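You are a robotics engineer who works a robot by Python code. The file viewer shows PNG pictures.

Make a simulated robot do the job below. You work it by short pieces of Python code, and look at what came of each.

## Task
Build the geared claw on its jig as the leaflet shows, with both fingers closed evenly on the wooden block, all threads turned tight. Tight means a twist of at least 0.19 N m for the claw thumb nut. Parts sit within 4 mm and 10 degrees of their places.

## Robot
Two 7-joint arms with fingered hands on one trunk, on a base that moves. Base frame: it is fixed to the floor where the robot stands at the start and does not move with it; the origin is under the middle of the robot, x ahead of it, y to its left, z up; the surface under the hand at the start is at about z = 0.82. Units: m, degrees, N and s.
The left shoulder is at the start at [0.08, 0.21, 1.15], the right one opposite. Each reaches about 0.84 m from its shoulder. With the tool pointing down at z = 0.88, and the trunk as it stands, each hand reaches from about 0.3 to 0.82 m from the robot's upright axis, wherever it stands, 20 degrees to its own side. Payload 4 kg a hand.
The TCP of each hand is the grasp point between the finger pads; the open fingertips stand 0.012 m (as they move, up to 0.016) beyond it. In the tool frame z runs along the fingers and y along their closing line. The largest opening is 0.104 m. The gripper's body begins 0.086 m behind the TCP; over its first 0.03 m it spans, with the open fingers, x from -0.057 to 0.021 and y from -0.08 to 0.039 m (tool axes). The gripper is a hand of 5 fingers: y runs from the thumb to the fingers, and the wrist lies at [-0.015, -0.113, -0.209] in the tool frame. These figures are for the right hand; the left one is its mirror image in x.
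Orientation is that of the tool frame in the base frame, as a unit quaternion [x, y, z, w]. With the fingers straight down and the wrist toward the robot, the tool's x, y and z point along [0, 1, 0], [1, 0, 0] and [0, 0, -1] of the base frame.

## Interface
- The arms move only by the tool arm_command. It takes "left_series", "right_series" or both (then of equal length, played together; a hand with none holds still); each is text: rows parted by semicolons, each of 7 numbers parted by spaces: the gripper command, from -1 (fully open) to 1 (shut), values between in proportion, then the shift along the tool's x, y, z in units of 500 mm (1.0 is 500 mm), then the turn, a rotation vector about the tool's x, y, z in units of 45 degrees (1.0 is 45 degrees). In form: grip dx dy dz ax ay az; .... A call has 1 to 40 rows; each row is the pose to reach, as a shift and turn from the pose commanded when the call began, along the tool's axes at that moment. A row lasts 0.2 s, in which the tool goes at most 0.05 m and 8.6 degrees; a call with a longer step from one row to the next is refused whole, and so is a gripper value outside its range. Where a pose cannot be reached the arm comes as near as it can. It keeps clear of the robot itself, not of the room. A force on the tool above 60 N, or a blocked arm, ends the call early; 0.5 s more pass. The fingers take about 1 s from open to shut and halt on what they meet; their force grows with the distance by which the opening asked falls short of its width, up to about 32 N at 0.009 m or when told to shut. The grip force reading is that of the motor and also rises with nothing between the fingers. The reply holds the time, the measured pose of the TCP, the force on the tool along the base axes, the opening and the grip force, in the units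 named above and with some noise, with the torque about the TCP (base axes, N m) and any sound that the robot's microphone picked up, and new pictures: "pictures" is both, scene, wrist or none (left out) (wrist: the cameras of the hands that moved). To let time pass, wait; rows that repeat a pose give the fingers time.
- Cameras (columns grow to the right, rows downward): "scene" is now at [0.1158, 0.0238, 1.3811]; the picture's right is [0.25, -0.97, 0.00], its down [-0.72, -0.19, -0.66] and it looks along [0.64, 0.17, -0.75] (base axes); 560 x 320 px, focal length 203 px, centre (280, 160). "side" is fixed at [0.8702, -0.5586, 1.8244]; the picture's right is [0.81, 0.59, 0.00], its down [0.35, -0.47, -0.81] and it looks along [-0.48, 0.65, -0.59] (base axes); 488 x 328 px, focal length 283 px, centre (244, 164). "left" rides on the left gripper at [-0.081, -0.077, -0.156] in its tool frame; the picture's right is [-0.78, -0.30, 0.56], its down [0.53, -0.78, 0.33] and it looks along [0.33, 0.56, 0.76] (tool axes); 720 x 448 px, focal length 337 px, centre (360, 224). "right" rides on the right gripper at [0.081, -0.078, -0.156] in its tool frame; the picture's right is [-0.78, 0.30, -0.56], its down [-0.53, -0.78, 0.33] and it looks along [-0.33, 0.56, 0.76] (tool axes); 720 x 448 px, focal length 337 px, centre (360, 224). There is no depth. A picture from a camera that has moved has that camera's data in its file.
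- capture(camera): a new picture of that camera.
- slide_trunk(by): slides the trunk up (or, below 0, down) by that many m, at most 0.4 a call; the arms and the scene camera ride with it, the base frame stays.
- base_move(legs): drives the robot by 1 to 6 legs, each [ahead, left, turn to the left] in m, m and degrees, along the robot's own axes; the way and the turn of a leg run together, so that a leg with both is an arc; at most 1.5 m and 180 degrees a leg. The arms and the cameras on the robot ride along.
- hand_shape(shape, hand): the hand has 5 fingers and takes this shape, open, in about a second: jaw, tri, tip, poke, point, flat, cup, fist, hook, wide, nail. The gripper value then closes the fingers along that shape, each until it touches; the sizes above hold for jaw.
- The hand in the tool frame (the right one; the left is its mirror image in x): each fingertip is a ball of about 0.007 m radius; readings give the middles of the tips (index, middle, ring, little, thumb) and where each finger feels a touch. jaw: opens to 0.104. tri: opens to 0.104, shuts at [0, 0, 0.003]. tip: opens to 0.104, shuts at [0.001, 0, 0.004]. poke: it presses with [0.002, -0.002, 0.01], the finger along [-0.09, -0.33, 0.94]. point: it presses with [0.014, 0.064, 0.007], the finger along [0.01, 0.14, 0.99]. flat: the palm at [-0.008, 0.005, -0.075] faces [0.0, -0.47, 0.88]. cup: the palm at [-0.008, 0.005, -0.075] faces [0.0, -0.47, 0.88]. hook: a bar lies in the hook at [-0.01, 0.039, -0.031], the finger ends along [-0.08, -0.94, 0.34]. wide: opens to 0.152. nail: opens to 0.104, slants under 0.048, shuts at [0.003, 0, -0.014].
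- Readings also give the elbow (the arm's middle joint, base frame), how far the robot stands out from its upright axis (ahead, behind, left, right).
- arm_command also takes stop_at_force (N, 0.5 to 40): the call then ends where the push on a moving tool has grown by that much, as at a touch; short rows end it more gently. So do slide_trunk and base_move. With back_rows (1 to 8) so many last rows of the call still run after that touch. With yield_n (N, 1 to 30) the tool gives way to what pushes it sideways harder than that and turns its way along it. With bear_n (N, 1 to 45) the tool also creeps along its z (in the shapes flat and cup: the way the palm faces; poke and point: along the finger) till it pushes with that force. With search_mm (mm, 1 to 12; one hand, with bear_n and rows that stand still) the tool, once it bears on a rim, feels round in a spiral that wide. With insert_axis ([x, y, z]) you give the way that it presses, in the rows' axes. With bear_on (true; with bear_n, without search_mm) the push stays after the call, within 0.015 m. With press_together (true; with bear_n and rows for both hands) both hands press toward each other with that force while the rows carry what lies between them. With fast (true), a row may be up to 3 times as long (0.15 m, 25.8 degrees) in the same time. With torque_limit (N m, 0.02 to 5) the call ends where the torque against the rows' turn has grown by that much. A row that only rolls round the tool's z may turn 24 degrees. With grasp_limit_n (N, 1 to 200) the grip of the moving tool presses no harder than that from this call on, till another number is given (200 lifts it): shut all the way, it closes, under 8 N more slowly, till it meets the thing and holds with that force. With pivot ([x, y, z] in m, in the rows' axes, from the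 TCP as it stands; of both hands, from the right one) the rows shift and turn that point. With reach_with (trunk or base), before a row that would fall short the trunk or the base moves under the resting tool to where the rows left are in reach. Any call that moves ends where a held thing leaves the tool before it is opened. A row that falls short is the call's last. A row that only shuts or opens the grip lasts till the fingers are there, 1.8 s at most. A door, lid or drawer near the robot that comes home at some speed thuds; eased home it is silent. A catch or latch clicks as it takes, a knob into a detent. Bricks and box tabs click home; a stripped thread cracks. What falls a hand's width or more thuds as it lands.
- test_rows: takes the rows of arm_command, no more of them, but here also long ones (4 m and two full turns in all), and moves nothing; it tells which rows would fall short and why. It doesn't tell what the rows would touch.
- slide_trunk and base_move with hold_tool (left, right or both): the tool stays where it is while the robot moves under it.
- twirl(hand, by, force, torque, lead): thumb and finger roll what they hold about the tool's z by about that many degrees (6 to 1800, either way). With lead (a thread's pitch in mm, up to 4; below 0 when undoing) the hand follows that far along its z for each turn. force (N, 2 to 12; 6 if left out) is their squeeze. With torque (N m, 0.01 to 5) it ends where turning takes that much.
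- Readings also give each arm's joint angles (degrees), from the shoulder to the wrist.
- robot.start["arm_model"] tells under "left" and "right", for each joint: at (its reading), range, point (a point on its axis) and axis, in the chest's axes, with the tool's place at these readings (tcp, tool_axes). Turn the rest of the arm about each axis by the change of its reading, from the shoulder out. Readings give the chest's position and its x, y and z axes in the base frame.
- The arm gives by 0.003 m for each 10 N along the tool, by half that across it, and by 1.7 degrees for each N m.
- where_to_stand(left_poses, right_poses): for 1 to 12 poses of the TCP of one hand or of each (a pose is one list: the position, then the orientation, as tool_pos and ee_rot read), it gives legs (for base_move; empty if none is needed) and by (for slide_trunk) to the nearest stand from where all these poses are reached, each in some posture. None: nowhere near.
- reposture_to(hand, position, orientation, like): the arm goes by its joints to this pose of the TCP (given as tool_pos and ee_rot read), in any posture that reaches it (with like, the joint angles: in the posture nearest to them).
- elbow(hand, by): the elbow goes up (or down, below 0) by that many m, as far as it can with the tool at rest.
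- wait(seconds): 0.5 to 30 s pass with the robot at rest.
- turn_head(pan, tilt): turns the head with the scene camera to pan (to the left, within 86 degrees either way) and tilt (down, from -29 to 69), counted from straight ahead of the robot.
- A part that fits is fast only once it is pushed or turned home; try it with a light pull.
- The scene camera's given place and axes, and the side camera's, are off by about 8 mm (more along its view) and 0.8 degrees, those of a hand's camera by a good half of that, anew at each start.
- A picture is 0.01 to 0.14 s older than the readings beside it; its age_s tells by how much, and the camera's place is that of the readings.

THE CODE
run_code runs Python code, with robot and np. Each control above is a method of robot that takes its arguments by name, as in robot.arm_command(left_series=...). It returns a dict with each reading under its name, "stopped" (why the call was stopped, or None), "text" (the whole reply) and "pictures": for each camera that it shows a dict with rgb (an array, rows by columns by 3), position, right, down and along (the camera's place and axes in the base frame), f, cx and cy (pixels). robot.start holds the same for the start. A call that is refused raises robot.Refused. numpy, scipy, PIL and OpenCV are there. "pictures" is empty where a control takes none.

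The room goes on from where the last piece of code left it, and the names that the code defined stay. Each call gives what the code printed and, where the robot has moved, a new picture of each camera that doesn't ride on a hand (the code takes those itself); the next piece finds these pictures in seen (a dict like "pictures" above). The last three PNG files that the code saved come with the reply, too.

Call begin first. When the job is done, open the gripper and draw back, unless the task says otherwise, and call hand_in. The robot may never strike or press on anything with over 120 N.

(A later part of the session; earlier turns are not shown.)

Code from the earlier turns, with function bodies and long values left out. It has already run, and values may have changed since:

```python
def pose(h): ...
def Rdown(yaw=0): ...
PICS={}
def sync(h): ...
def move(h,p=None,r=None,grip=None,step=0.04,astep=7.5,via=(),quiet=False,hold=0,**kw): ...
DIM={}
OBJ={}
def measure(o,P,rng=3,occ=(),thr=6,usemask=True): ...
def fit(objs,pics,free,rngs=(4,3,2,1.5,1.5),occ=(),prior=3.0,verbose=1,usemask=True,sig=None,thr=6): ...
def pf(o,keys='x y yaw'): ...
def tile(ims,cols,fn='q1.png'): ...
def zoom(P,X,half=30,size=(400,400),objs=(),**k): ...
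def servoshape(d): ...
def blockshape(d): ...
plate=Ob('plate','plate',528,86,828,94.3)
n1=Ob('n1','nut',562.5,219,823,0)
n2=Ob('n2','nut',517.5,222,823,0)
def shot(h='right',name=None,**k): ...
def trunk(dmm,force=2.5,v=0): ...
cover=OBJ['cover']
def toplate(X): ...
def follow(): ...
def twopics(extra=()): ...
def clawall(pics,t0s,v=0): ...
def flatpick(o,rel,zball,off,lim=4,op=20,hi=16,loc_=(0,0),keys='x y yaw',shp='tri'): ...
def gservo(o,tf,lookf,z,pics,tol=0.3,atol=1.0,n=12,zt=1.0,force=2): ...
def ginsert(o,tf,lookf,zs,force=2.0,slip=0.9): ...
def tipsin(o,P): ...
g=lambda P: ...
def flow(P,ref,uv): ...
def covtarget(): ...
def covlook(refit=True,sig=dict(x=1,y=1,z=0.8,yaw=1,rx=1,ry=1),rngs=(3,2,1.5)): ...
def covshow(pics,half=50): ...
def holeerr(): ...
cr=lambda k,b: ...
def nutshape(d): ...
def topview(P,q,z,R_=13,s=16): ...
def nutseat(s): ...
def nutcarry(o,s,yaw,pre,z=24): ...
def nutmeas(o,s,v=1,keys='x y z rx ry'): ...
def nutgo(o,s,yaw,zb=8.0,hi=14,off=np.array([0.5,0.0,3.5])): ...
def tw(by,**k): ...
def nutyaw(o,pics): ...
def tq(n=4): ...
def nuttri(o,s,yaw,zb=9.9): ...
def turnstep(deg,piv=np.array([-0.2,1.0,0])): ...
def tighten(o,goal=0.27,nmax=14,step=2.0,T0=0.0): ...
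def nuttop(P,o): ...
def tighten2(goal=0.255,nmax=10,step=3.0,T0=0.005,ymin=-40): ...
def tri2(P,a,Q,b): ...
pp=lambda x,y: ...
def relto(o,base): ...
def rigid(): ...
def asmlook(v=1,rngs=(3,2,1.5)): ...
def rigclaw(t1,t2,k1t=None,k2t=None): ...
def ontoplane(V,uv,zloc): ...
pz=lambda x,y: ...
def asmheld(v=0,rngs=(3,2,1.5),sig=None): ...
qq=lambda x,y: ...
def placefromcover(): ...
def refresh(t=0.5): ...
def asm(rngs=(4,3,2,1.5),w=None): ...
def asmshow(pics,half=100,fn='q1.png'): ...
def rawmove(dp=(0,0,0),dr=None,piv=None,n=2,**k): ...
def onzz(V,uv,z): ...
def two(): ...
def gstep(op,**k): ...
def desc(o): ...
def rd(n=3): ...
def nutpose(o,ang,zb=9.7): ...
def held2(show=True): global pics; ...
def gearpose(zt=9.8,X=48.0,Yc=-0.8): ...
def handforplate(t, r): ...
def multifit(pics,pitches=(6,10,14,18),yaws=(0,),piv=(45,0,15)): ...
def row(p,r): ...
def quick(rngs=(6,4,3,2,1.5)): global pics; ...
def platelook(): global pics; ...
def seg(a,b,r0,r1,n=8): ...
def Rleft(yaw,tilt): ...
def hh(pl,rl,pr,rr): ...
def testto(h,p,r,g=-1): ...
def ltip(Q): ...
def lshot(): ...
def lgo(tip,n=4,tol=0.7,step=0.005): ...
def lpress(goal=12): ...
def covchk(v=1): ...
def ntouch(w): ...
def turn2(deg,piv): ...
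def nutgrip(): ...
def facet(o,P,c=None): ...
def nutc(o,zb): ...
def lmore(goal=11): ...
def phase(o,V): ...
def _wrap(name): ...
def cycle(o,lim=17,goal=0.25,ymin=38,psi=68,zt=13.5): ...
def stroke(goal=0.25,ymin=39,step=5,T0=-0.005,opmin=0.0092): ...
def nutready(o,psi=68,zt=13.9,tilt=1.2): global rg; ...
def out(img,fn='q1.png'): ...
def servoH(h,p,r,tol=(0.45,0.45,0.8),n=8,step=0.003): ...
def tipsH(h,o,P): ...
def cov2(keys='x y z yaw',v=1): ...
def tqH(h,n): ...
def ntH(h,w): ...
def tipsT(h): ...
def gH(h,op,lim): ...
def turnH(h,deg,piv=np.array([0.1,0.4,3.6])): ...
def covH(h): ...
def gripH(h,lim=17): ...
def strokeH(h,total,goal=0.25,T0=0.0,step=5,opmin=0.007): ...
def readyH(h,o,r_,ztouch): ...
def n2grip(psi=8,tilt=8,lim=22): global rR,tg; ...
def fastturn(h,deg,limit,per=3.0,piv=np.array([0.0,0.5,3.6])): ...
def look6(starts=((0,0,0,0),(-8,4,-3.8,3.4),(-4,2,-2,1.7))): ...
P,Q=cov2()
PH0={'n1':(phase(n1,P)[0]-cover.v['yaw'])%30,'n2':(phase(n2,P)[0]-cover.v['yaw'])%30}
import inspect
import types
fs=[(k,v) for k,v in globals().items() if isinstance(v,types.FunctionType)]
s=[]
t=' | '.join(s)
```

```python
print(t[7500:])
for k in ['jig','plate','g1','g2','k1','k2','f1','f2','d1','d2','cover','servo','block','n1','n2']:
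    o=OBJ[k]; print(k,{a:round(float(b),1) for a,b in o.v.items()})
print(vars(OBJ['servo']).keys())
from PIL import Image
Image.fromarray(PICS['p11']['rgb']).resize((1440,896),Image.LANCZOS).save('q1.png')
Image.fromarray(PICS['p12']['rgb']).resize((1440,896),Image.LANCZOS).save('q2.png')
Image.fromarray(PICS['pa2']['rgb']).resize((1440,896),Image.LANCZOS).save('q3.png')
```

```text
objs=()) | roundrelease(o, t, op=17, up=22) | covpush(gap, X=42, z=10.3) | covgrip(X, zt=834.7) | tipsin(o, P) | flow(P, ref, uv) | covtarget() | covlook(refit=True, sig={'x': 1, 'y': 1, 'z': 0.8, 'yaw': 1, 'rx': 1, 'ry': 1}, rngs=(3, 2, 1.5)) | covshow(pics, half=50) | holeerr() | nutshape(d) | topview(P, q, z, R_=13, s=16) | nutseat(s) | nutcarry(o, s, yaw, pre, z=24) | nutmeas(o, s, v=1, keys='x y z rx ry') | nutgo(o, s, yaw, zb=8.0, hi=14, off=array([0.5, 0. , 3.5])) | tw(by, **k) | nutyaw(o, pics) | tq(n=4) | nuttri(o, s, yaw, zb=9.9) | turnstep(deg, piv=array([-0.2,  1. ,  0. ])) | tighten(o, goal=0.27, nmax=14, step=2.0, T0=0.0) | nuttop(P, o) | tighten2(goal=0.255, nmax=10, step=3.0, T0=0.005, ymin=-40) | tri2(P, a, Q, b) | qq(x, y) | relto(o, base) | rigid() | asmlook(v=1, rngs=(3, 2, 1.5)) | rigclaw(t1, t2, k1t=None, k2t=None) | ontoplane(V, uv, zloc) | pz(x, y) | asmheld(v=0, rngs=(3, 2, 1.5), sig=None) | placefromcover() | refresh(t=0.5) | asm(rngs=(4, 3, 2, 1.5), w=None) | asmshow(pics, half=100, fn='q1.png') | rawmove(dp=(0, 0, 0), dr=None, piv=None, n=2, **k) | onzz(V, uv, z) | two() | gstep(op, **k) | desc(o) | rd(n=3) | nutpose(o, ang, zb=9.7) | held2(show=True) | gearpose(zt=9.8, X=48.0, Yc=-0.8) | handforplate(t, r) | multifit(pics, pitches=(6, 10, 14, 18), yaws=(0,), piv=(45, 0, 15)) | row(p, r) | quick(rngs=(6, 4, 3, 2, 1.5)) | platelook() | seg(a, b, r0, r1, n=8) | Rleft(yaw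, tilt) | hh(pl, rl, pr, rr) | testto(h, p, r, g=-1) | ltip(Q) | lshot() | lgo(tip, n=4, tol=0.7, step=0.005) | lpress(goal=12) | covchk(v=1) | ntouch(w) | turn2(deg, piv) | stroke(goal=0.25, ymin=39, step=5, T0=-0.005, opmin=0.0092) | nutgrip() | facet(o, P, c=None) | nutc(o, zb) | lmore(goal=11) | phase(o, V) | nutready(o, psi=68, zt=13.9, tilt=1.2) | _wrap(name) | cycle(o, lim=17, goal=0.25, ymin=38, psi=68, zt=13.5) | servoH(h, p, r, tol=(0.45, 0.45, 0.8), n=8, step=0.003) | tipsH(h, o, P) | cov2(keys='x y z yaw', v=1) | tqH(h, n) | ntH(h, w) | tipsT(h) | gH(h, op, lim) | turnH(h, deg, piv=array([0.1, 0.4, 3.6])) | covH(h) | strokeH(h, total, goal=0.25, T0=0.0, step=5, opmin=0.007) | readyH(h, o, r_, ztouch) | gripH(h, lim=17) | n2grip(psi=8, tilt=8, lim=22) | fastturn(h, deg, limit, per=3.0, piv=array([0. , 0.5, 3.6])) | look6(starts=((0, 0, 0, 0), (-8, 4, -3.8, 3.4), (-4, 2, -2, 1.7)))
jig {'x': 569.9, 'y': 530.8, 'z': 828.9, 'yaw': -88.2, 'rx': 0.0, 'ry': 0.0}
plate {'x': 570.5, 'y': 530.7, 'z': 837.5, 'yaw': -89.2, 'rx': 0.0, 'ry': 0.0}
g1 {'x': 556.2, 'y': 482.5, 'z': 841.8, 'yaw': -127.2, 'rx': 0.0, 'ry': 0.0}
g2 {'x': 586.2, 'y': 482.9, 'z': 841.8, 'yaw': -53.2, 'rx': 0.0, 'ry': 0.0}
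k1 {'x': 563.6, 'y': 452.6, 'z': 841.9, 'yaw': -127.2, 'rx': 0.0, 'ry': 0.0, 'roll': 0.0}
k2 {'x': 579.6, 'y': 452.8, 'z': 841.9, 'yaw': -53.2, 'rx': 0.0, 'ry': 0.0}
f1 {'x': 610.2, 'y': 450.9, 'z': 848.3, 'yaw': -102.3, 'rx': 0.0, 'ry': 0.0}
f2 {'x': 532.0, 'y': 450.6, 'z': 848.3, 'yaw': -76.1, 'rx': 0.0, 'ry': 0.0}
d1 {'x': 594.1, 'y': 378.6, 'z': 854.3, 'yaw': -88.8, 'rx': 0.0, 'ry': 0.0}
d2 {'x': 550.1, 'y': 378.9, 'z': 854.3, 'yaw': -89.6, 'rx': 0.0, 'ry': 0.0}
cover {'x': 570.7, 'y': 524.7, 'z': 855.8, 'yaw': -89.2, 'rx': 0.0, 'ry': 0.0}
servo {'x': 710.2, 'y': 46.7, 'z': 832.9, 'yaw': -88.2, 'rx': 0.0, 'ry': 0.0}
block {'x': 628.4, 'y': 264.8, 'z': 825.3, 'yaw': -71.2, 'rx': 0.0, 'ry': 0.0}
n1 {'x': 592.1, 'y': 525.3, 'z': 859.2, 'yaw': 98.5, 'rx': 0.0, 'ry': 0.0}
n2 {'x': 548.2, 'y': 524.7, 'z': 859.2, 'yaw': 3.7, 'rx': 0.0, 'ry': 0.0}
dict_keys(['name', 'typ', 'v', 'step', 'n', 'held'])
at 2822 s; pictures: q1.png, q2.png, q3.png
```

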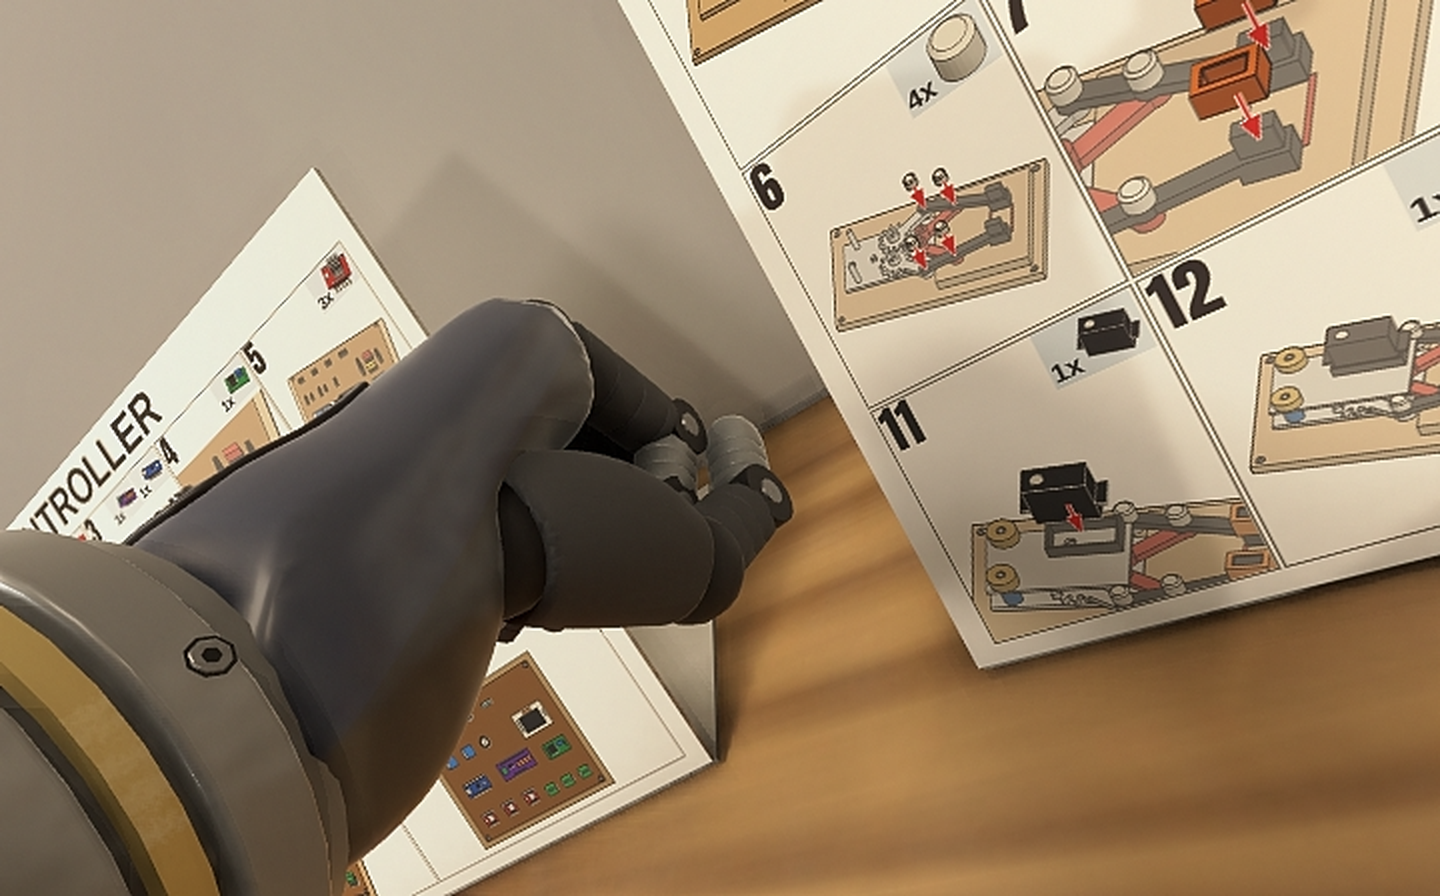

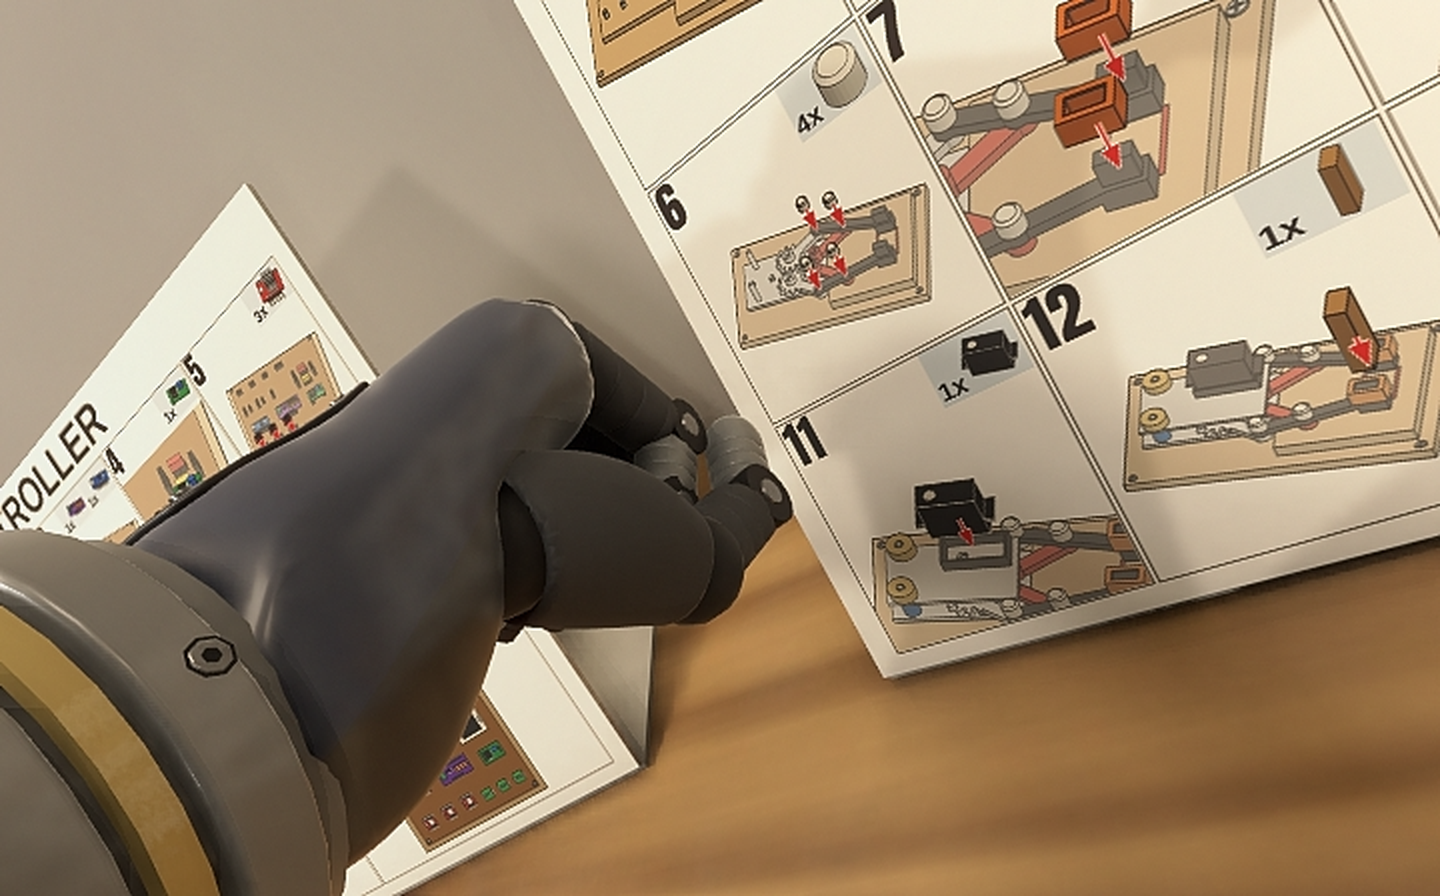

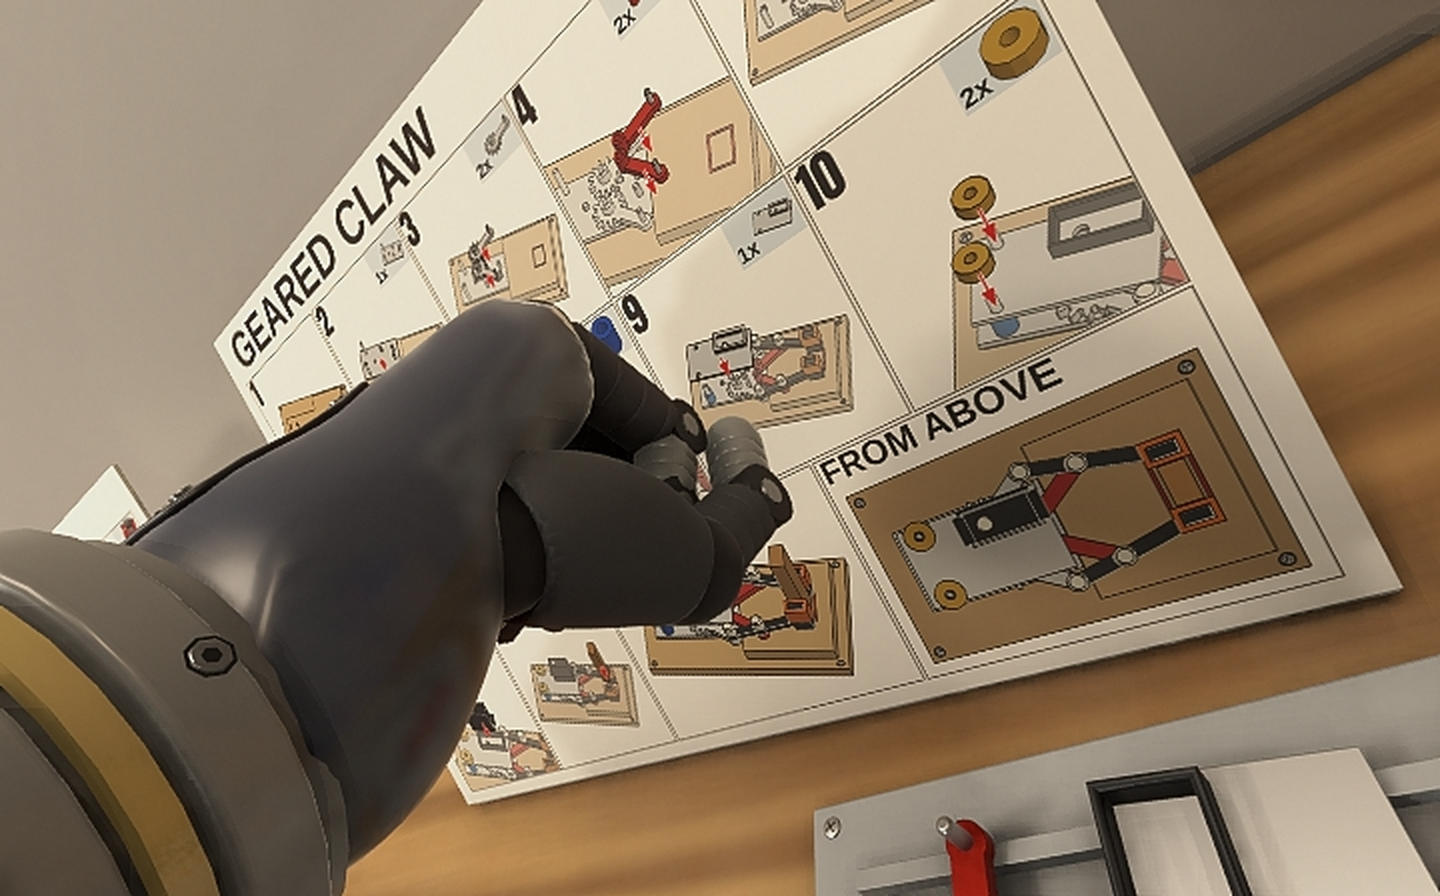

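```python
refresh()
print(pose('right'),pose('left'))
P=shot(); Q=lshot()
Image.fromarray(P['rgb']).resize((1440,896),Image.LANCZOS).save('q1.png')
Image.fromarray(Q['rgb']).resize((1440,896),Image.LANCZOS).save('q2.png')
import dis
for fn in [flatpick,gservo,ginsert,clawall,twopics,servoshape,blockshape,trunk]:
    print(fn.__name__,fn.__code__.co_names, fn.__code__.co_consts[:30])
print(servoshape(OBJ['servo'].typ) if False else '')
print(OBJ['servo'].typ, OBJ['block'].typ)
```

```text
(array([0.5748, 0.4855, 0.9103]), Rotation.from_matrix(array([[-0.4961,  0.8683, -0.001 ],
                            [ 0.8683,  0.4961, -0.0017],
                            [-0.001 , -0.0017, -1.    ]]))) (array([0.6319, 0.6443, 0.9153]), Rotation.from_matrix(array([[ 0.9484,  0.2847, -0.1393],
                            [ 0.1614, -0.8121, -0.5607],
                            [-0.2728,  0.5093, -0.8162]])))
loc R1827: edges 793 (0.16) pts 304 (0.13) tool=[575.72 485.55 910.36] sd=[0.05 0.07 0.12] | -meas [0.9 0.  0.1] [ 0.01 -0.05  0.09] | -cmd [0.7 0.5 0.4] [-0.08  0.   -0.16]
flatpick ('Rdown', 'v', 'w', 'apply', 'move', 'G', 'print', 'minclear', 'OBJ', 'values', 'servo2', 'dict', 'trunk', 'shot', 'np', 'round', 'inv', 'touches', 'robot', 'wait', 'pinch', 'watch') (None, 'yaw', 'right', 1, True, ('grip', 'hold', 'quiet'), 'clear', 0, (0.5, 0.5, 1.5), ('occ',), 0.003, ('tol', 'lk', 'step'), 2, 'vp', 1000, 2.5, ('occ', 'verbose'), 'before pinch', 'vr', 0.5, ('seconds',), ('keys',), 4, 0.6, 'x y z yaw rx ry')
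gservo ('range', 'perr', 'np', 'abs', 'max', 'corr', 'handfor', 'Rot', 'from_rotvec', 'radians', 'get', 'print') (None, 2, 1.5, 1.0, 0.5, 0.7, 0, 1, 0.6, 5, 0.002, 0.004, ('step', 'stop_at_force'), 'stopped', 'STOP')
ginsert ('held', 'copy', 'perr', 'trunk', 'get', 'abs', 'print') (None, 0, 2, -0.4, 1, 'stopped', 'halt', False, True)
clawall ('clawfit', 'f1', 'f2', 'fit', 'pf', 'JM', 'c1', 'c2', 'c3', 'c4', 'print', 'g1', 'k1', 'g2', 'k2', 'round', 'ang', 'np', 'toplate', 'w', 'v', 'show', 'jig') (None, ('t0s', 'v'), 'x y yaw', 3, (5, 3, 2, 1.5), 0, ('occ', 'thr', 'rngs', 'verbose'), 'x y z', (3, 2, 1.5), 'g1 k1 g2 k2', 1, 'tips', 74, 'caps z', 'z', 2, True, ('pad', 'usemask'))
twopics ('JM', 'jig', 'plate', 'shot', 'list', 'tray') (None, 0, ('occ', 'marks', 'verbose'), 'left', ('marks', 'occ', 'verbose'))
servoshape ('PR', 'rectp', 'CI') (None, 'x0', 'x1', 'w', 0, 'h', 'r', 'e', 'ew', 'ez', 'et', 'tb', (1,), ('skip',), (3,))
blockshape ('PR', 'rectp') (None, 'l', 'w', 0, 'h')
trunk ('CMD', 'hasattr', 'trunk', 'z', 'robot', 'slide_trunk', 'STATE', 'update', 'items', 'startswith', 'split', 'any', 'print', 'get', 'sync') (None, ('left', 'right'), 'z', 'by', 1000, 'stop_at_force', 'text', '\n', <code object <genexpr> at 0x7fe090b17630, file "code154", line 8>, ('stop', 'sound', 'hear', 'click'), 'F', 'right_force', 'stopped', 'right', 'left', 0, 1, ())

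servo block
at 2822 s; pictures: scene, side, q1.png, q2.png
```

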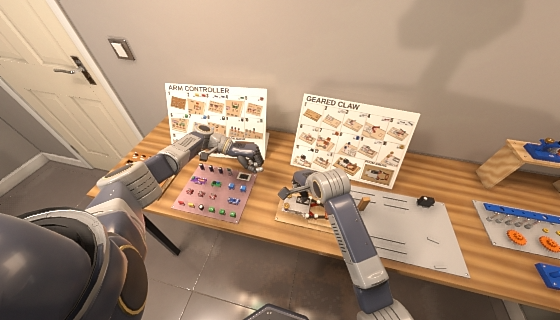

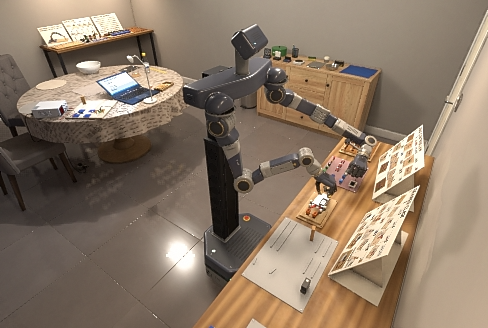

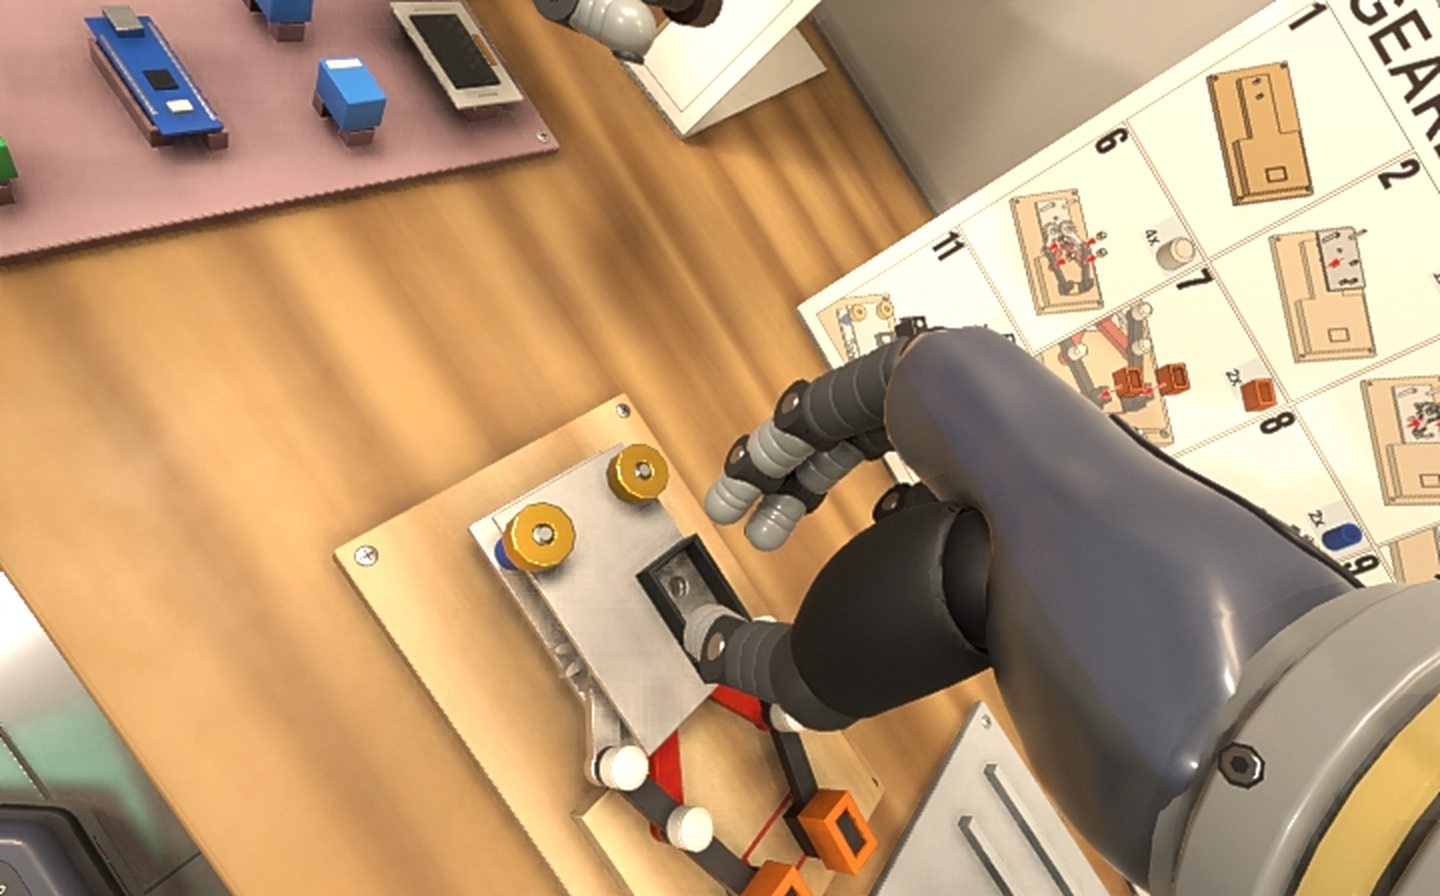

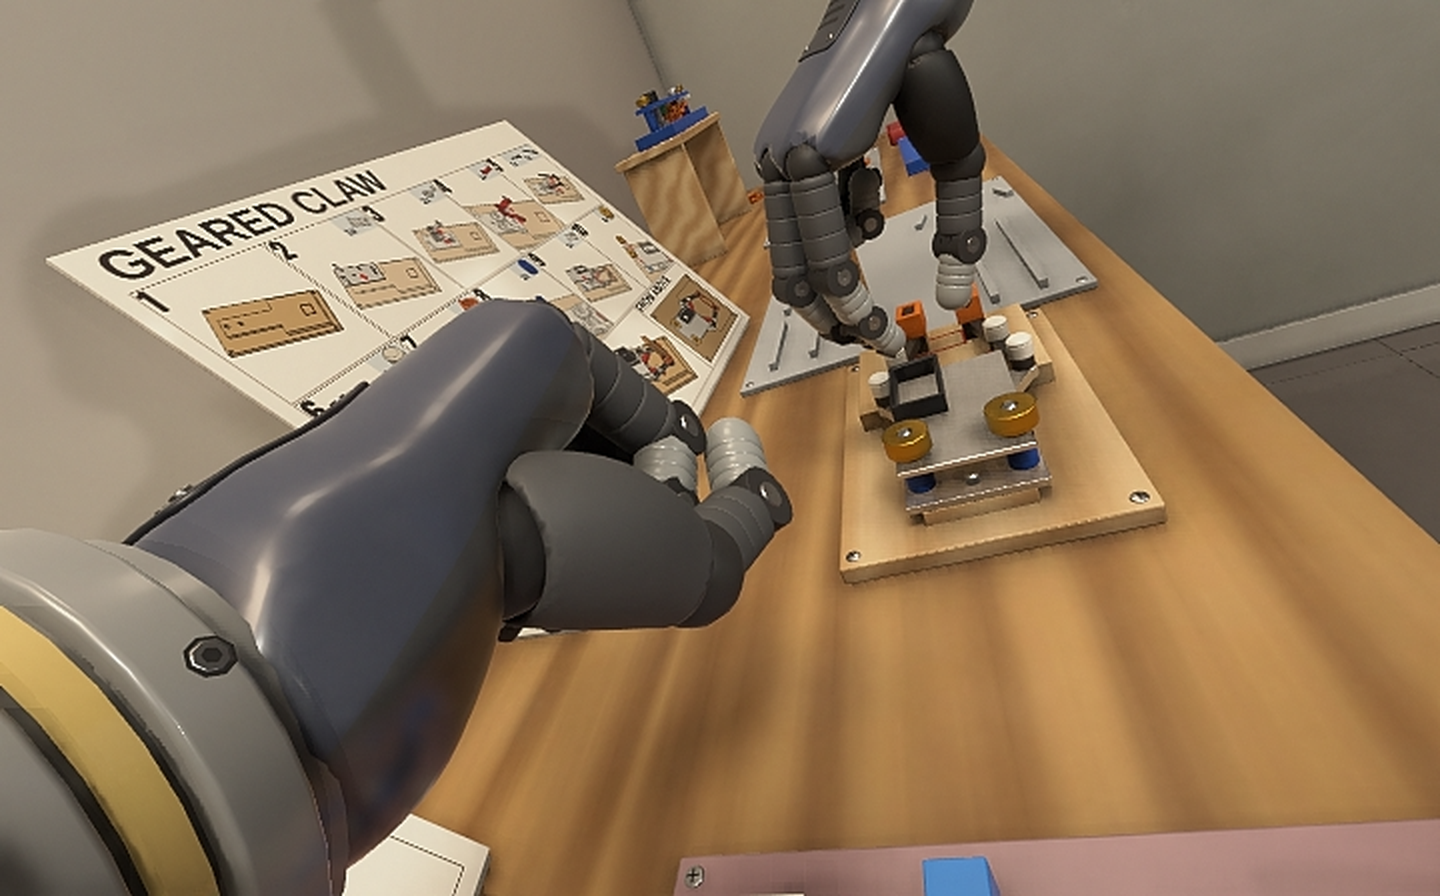

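```python
print(DIM if 'DIM' in globals() else None)
sync('right')
move('right',np.array([580,420,915])/1000,Rdown(30),quiet=True)
P=shot(); Q=lshot()
print(covchk())
Image.fromarray(P['rgb']).resize((1440,896),Image.LANCZOS).save('q1.png')
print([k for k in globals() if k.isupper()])
```

```text
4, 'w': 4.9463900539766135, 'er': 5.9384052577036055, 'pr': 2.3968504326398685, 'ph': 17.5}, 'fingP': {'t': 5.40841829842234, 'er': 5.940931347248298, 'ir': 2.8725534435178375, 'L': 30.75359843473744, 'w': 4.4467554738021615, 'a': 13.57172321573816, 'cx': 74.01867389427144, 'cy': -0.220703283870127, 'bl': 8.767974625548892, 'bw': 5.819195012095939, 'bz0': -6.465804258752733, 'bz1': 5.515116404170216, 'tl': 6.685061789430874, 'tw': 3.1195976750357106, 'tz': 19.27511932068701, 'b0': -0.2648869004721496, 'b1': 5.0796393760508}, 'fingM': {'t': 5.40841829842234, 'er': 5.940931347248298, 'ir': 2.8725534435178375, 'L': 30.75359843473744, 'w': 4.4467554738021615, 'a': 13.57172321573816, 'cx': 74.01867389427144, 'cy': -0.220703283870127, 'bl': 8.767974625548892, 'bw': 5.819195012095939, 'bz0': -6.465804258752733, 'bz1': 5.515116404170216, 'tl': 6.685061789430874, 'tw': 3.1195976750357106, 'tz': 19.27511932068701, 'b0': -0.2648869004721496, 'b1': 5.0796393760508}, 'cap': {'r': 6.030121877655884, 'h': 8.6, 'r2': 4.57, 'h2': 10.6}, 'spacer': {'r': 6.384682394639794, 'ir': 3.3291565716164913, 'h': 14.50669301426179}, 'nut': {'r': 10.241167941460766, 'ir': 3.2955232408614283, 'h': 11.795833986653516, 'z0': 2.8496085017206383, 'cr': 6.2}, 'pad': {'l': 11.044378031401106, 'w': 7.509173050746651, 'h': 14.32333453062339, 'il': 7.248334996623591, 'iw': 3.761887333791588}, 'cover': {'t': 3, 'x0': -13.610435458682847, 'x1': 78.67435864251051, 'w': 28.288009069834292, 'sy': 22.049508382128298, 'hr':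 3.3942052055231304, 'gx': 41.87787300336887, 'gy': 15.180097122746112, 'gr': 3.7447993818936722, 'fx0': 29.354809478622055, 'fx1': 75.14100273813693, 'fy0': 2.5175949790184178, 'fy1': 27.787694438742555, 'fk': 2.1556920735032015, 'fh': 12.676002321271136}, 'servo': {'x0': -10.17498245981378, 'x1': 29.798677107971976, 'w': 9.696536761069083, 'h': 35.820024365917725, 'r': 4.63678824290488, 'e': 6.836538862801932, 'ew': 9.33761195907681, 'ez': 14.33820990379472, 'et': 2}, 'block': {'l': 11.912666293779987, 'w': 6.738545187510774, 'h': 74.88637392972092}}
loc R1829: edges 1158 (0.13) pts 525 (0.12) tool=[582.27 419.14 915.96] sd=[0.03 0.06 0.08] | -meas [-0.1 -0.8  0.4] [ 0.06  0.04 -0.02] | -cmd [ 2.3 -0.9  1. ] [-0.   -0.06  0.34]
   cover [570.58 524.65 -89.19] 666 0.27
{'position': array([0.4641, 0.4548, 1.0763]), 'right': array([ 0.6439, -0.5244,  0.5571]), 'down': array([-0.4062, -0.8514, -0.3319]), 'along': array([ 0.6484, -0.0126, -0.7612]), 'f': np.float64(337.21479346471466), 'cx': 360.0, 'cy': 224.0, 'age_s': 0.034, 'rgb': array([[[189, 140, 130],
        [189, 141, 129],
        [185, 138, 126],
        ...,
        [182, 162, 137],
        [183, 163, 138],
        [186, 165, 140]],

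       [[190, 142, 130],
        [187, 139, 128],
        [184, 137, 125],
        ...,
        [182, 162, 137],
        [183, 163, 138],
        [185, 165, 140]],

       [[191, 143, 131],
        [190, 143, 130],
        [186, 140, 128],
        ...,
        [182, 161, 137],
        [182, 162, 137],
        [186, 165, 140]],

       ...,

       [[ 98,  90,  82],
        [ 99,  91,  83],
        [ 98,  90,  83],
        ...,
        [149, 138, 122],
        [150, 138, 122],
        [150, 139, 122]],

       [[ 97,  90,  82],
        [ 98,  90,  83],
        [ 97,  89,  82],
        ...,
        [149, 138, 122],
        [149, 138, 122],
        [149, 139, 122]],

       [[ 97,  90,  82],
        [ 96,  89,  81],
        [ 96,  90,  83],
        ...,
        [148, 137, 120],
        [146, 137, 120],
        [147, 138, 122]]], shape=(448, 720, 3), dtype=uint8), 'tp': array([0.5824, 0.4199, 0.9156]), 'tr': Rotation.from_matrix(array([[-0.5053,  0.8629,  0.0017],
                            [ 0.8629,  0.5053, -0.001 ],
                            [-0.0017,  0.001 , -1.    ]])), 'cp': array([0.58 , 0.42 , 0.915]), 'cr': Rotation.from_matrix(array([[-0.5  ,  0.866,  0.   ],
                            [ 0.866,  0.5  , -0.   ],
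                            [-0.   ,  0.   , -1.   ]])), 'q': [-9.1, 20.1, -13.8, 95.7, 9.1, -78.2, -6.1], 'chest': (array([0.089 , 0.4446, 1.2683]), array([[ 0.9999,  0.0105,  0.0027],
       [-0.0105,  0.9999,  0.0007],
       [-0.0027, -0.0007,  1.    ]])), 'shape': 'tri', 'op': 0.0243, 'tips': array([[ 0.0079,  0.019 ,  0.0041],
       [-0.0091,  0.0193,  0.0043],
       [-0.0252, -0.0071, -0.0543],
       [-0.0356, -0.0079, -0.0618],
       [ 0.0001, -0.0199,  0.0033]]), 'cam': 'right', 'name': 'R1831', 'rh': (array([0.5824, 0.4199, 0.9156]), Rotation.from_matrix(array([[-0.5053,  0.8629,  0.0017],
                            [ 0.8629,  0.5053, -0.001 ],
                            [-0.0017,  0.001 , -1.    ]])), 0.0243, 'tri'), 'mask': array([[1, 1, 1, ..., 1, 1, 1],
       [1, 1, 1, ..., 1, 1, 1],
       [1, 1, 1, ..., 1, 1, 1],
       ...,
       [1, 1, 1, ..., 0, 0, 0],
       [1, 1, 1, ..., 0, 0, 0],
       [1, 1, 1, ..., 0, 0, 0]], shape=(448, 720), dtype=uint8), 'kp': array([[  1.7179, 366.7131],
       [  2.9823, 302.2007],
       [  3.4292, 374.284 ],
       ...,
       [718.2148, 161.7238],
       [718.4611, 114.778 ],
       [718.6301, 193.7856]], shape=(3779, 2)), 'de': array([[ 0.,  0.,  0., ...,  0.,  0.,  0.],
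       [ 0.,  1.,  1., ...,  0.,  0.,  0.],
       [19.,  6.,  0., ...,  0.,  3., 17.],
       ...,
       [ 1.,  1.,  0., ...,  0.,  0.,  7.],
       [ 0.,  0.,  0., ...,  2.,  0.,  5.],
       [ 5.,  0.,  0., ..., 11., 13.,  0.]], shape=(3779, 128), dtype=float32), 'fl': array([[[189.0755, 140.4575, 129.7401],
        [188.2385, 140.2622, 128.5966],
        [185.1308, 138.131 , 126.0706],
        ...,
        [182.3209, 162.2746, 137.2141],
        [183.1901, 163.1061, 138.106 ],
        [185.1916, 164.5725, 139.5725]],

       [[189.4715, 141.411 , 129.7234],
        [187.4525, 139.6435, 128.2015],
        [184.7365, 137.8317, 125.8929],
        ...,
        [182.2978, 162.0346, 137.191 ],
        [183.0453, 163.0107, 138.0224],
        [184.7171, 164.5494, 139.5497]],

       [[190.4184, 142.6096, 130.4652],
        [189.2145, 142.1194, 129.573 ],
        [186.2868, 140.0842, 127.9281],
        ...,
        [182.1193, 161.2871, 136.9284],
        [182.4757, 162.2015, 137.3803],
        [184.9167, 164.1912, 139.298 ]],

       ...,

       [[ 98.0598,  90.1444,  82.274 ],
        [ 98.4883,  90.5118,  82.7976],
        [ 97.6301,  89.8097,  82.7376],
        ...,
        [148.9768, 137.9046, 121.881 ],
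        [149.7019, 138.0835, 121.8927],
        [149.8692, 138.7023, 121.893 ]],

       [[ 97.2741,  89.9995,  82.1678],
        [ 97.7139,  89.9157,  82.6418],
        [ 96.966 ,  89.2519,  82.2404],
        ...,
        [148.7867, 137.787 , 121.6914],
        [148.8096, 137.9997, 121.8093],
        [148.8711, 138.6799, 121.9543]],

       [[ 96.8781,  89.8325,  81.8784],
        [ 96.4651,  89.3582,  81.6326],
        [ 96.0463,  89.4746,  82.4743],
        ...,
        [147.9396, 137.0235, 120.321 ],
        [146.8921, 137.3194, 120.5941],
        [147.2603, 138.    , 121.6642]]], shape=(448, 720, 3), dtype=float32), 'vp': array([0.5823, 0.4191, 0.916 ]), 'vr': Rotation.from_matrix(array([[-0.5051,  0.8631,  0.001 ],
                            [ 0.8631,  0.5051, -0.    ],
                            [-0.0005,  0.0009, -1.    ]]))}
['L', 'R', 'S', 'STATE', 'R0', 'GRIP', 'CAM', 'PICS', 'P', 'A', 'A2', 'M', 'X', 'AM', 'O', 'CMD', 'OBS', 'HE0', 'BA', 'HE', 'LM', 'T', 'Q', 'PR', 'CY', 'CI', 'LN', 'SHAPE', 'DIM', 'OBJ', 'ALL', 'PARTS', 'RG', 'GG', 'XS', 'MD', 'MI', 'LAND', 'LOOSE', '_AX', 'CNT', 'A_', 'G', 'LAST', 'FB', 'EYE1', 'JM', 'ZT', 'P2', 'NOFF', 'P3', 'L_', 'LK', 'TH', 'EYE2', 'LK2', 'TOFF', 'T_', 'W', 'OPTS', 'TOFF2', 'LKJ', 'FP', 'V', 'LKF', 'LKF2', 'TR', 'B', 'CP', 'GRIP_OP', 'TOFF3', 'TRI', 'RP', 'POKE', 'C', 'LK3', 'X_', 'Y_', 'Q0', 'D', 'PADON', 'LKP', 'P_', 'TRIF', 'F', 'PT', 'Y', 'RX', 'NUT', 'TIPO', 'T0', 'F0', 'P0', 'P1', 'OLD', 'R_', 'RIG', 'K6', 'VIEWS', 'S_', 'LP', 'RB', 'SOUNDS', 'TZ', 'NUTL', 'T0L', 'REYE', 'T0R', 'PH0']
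at 2823 s; pictures: scene, side, q1.png
```

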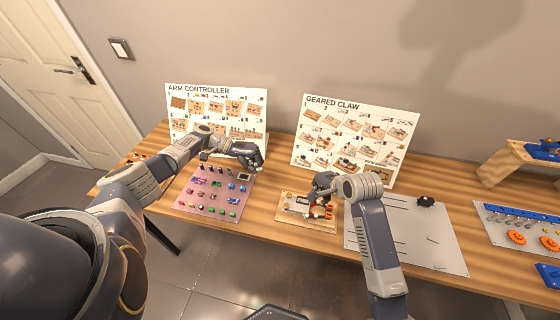

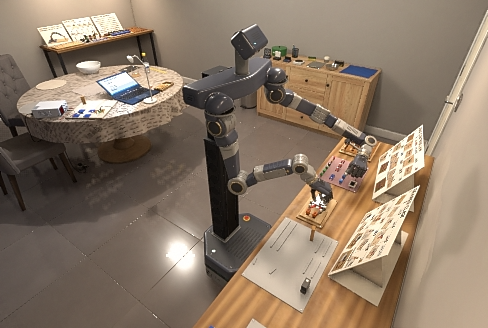

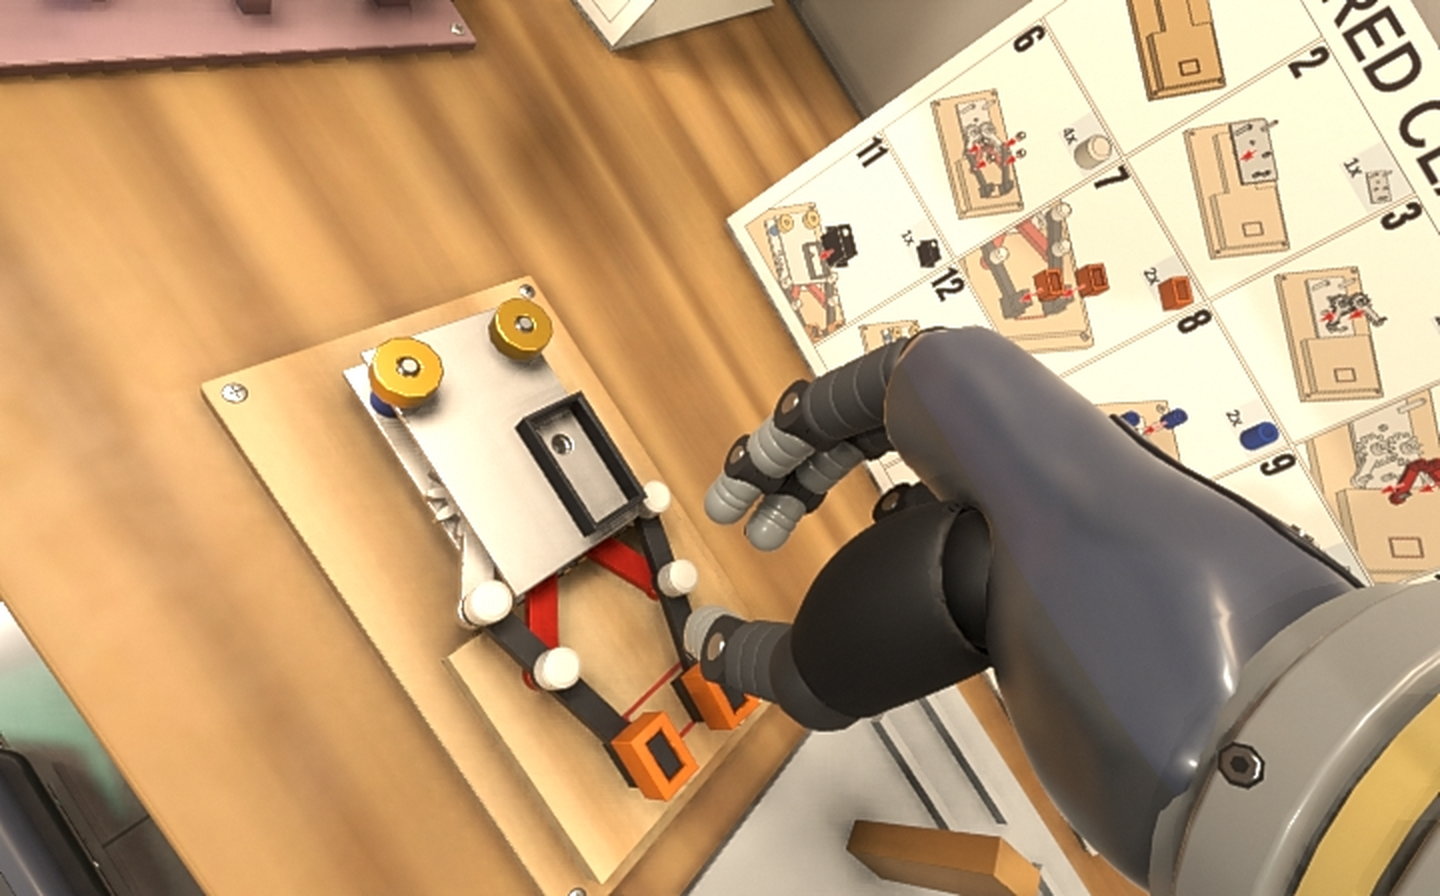

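```python
P1=P
move('right',np.array([605,385,925])/1000,Rdown(30),quiet=True)
P=shot(); Q=lshot()
placefromcover()
d1,d2=OBJ['d1'],OBJ['d2']
clawall([P,P1,Q],t0s=(30,34,38,42))
for d in (d1,d2):
    fit([d],[P,P1,Q],pf(d,'x y z yaw'),rngs=(5,4,3,2,1.5),thr=4,verbose=0,occ=[OBJ['f1'],OBJ['f2']])
    print(d.name,{a:round(float(b),1) for a,b in d.v.items()},np.round(toplate(d.w(0,0,0)),2))
tile([zoom(X_,OBJ['plate'].w(120,0,15),70,(750,640),objs=[d1,d2,OBJ['f1'],OBJ['f2']]) for X_ in (P,Q)],2,'q2.png')
```

```text
loc R1832: edges 1325 (0.11) pts 581 (0.15) tool=[607.05 384.3  925.88] sd=[0.03 0.05 0.07] | -meas [ 0.4 -0.1  1.3] [ 0.02 -0.06  0.1 ] | -cmd [ 2.  -0.7  0.9] [-0.08 -0.    0.26]
g1 k1 g2 k2 [np.float64(-32.8), np.float64(-32.8), np.float64(37.3), np.float64(28.3)] tips [153.4 -19.4  10.8] [150.9  15.   10.8] caps z [854.35, 854.47, 854.33, 853.83]
d1 {'x': 586.5, 'y': 380.9, 'z': 855.5, 'yaw': -92.6, 'rx': 0.0, 'ry': 0.0} [149.98  13.9   18.01]
d2 {'x': 553.3, 'y': 377.1, 'z': 854.2, 'yaw': -90.4, 'rx': 0.0, 'ry': 0.0} [153.24 -19.31  16.68]
at 2824 s; pictures: scene, side, q2.png
```

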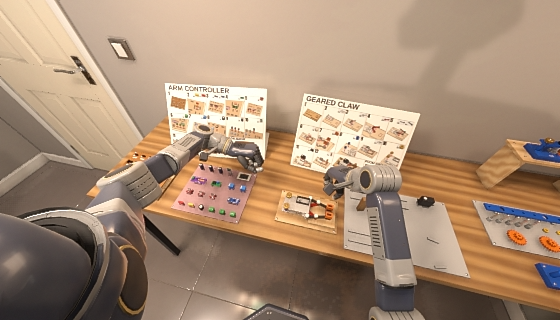

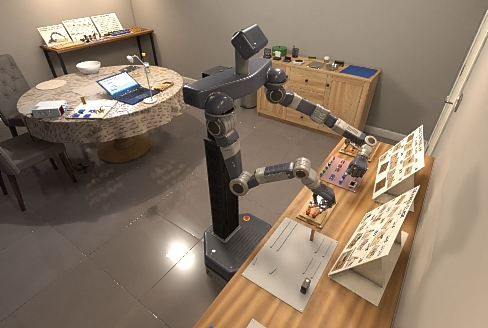

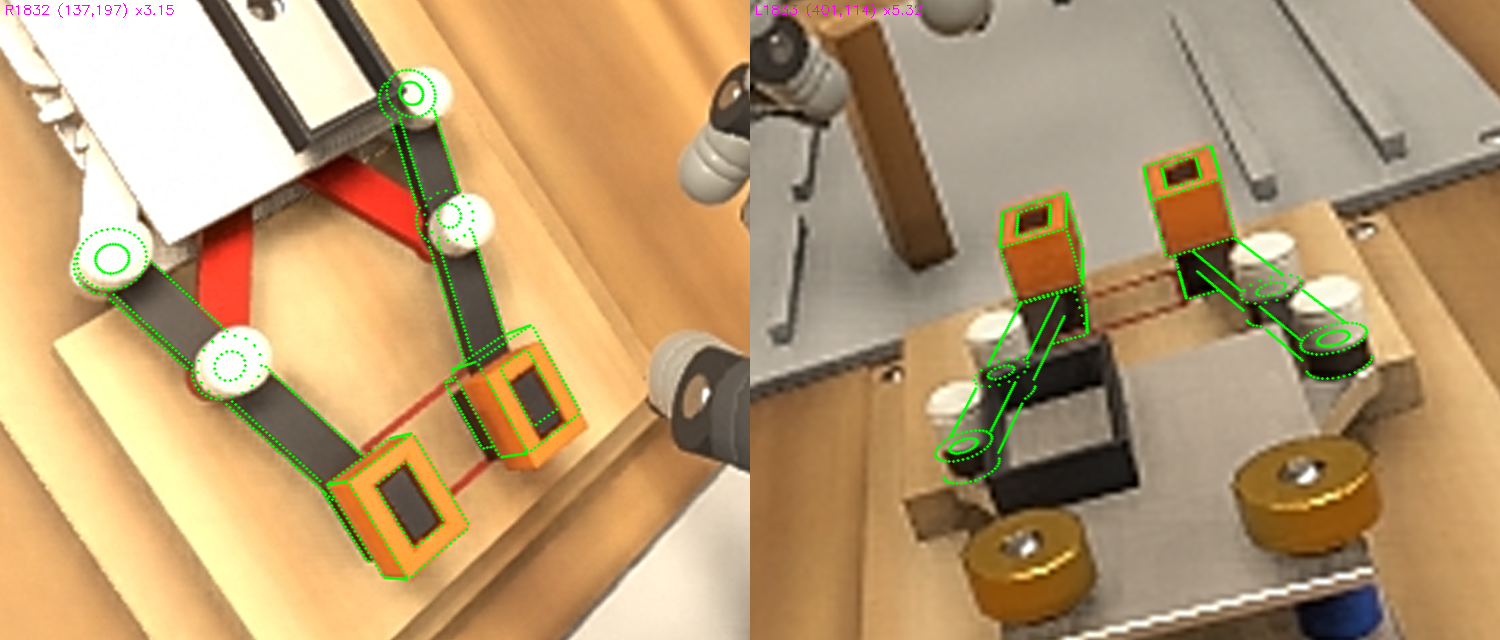

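```python
pl=OBJ['plate']; f1,f2=OBJ['f1'],OBJ['f2']
def fitpad(d,pics,starts,keys='x y yaw'):
    best=None
    for (X_,Y_,yw) in starts:
        w=pl.w(X_,Y_,16.8); d.v.update(x=w[0],y=w[1],z=w[2],yaw=pl.v['yaw']+yw,rx=0,ry=0)
        fit([d],pics,pf(d,keys),rngs=(4,3,2,1.5),thr=4,verbose=0)
        sc=0;n=0
        for X in pics:
            m=measure(d,X,rng=1.5,thr=4)
            sc+=len(m[0]) if isinstance(m,tuple) else len(m)
        if best is None or sc>best[0]: best=(sc,dict(d.v))
    d.v.update(best[1]); return best[0]
m=measure(d2,P,rng=1.5,thr=4); print(type(m),[getattr(a,'shape',None) for a in m] if isinstance(m,tuple) else m.shape)
sc=fitpad(d1,[P,Q],[(x,y,yw) for x in (151,154,157) for y in (13,16,19) for yw in (-4,0)])
print(sc,{a:round(float(b),1) for a,b in d1.v.items()},np.round(toplate(d1.w(0,0,0)),2))
tile([zoom(X_,OBJ['plate'].w(150,0,15),40,(750,640),objs=[d1,d2]) for X_ in (P,Q)],2,'q2.png')
```

```text
<class 'tuple'> [(183,), (183, 2), (183, 2), (183,)]
363 {'x': 586.8, 'y': 377.0, 'z': 854.3, 'yaw': -93.2, 'rx': 0.0, 'ry': 0.0} [153.86  14.2   16.8 ]
at 2824 s; pictures: q2.png
```

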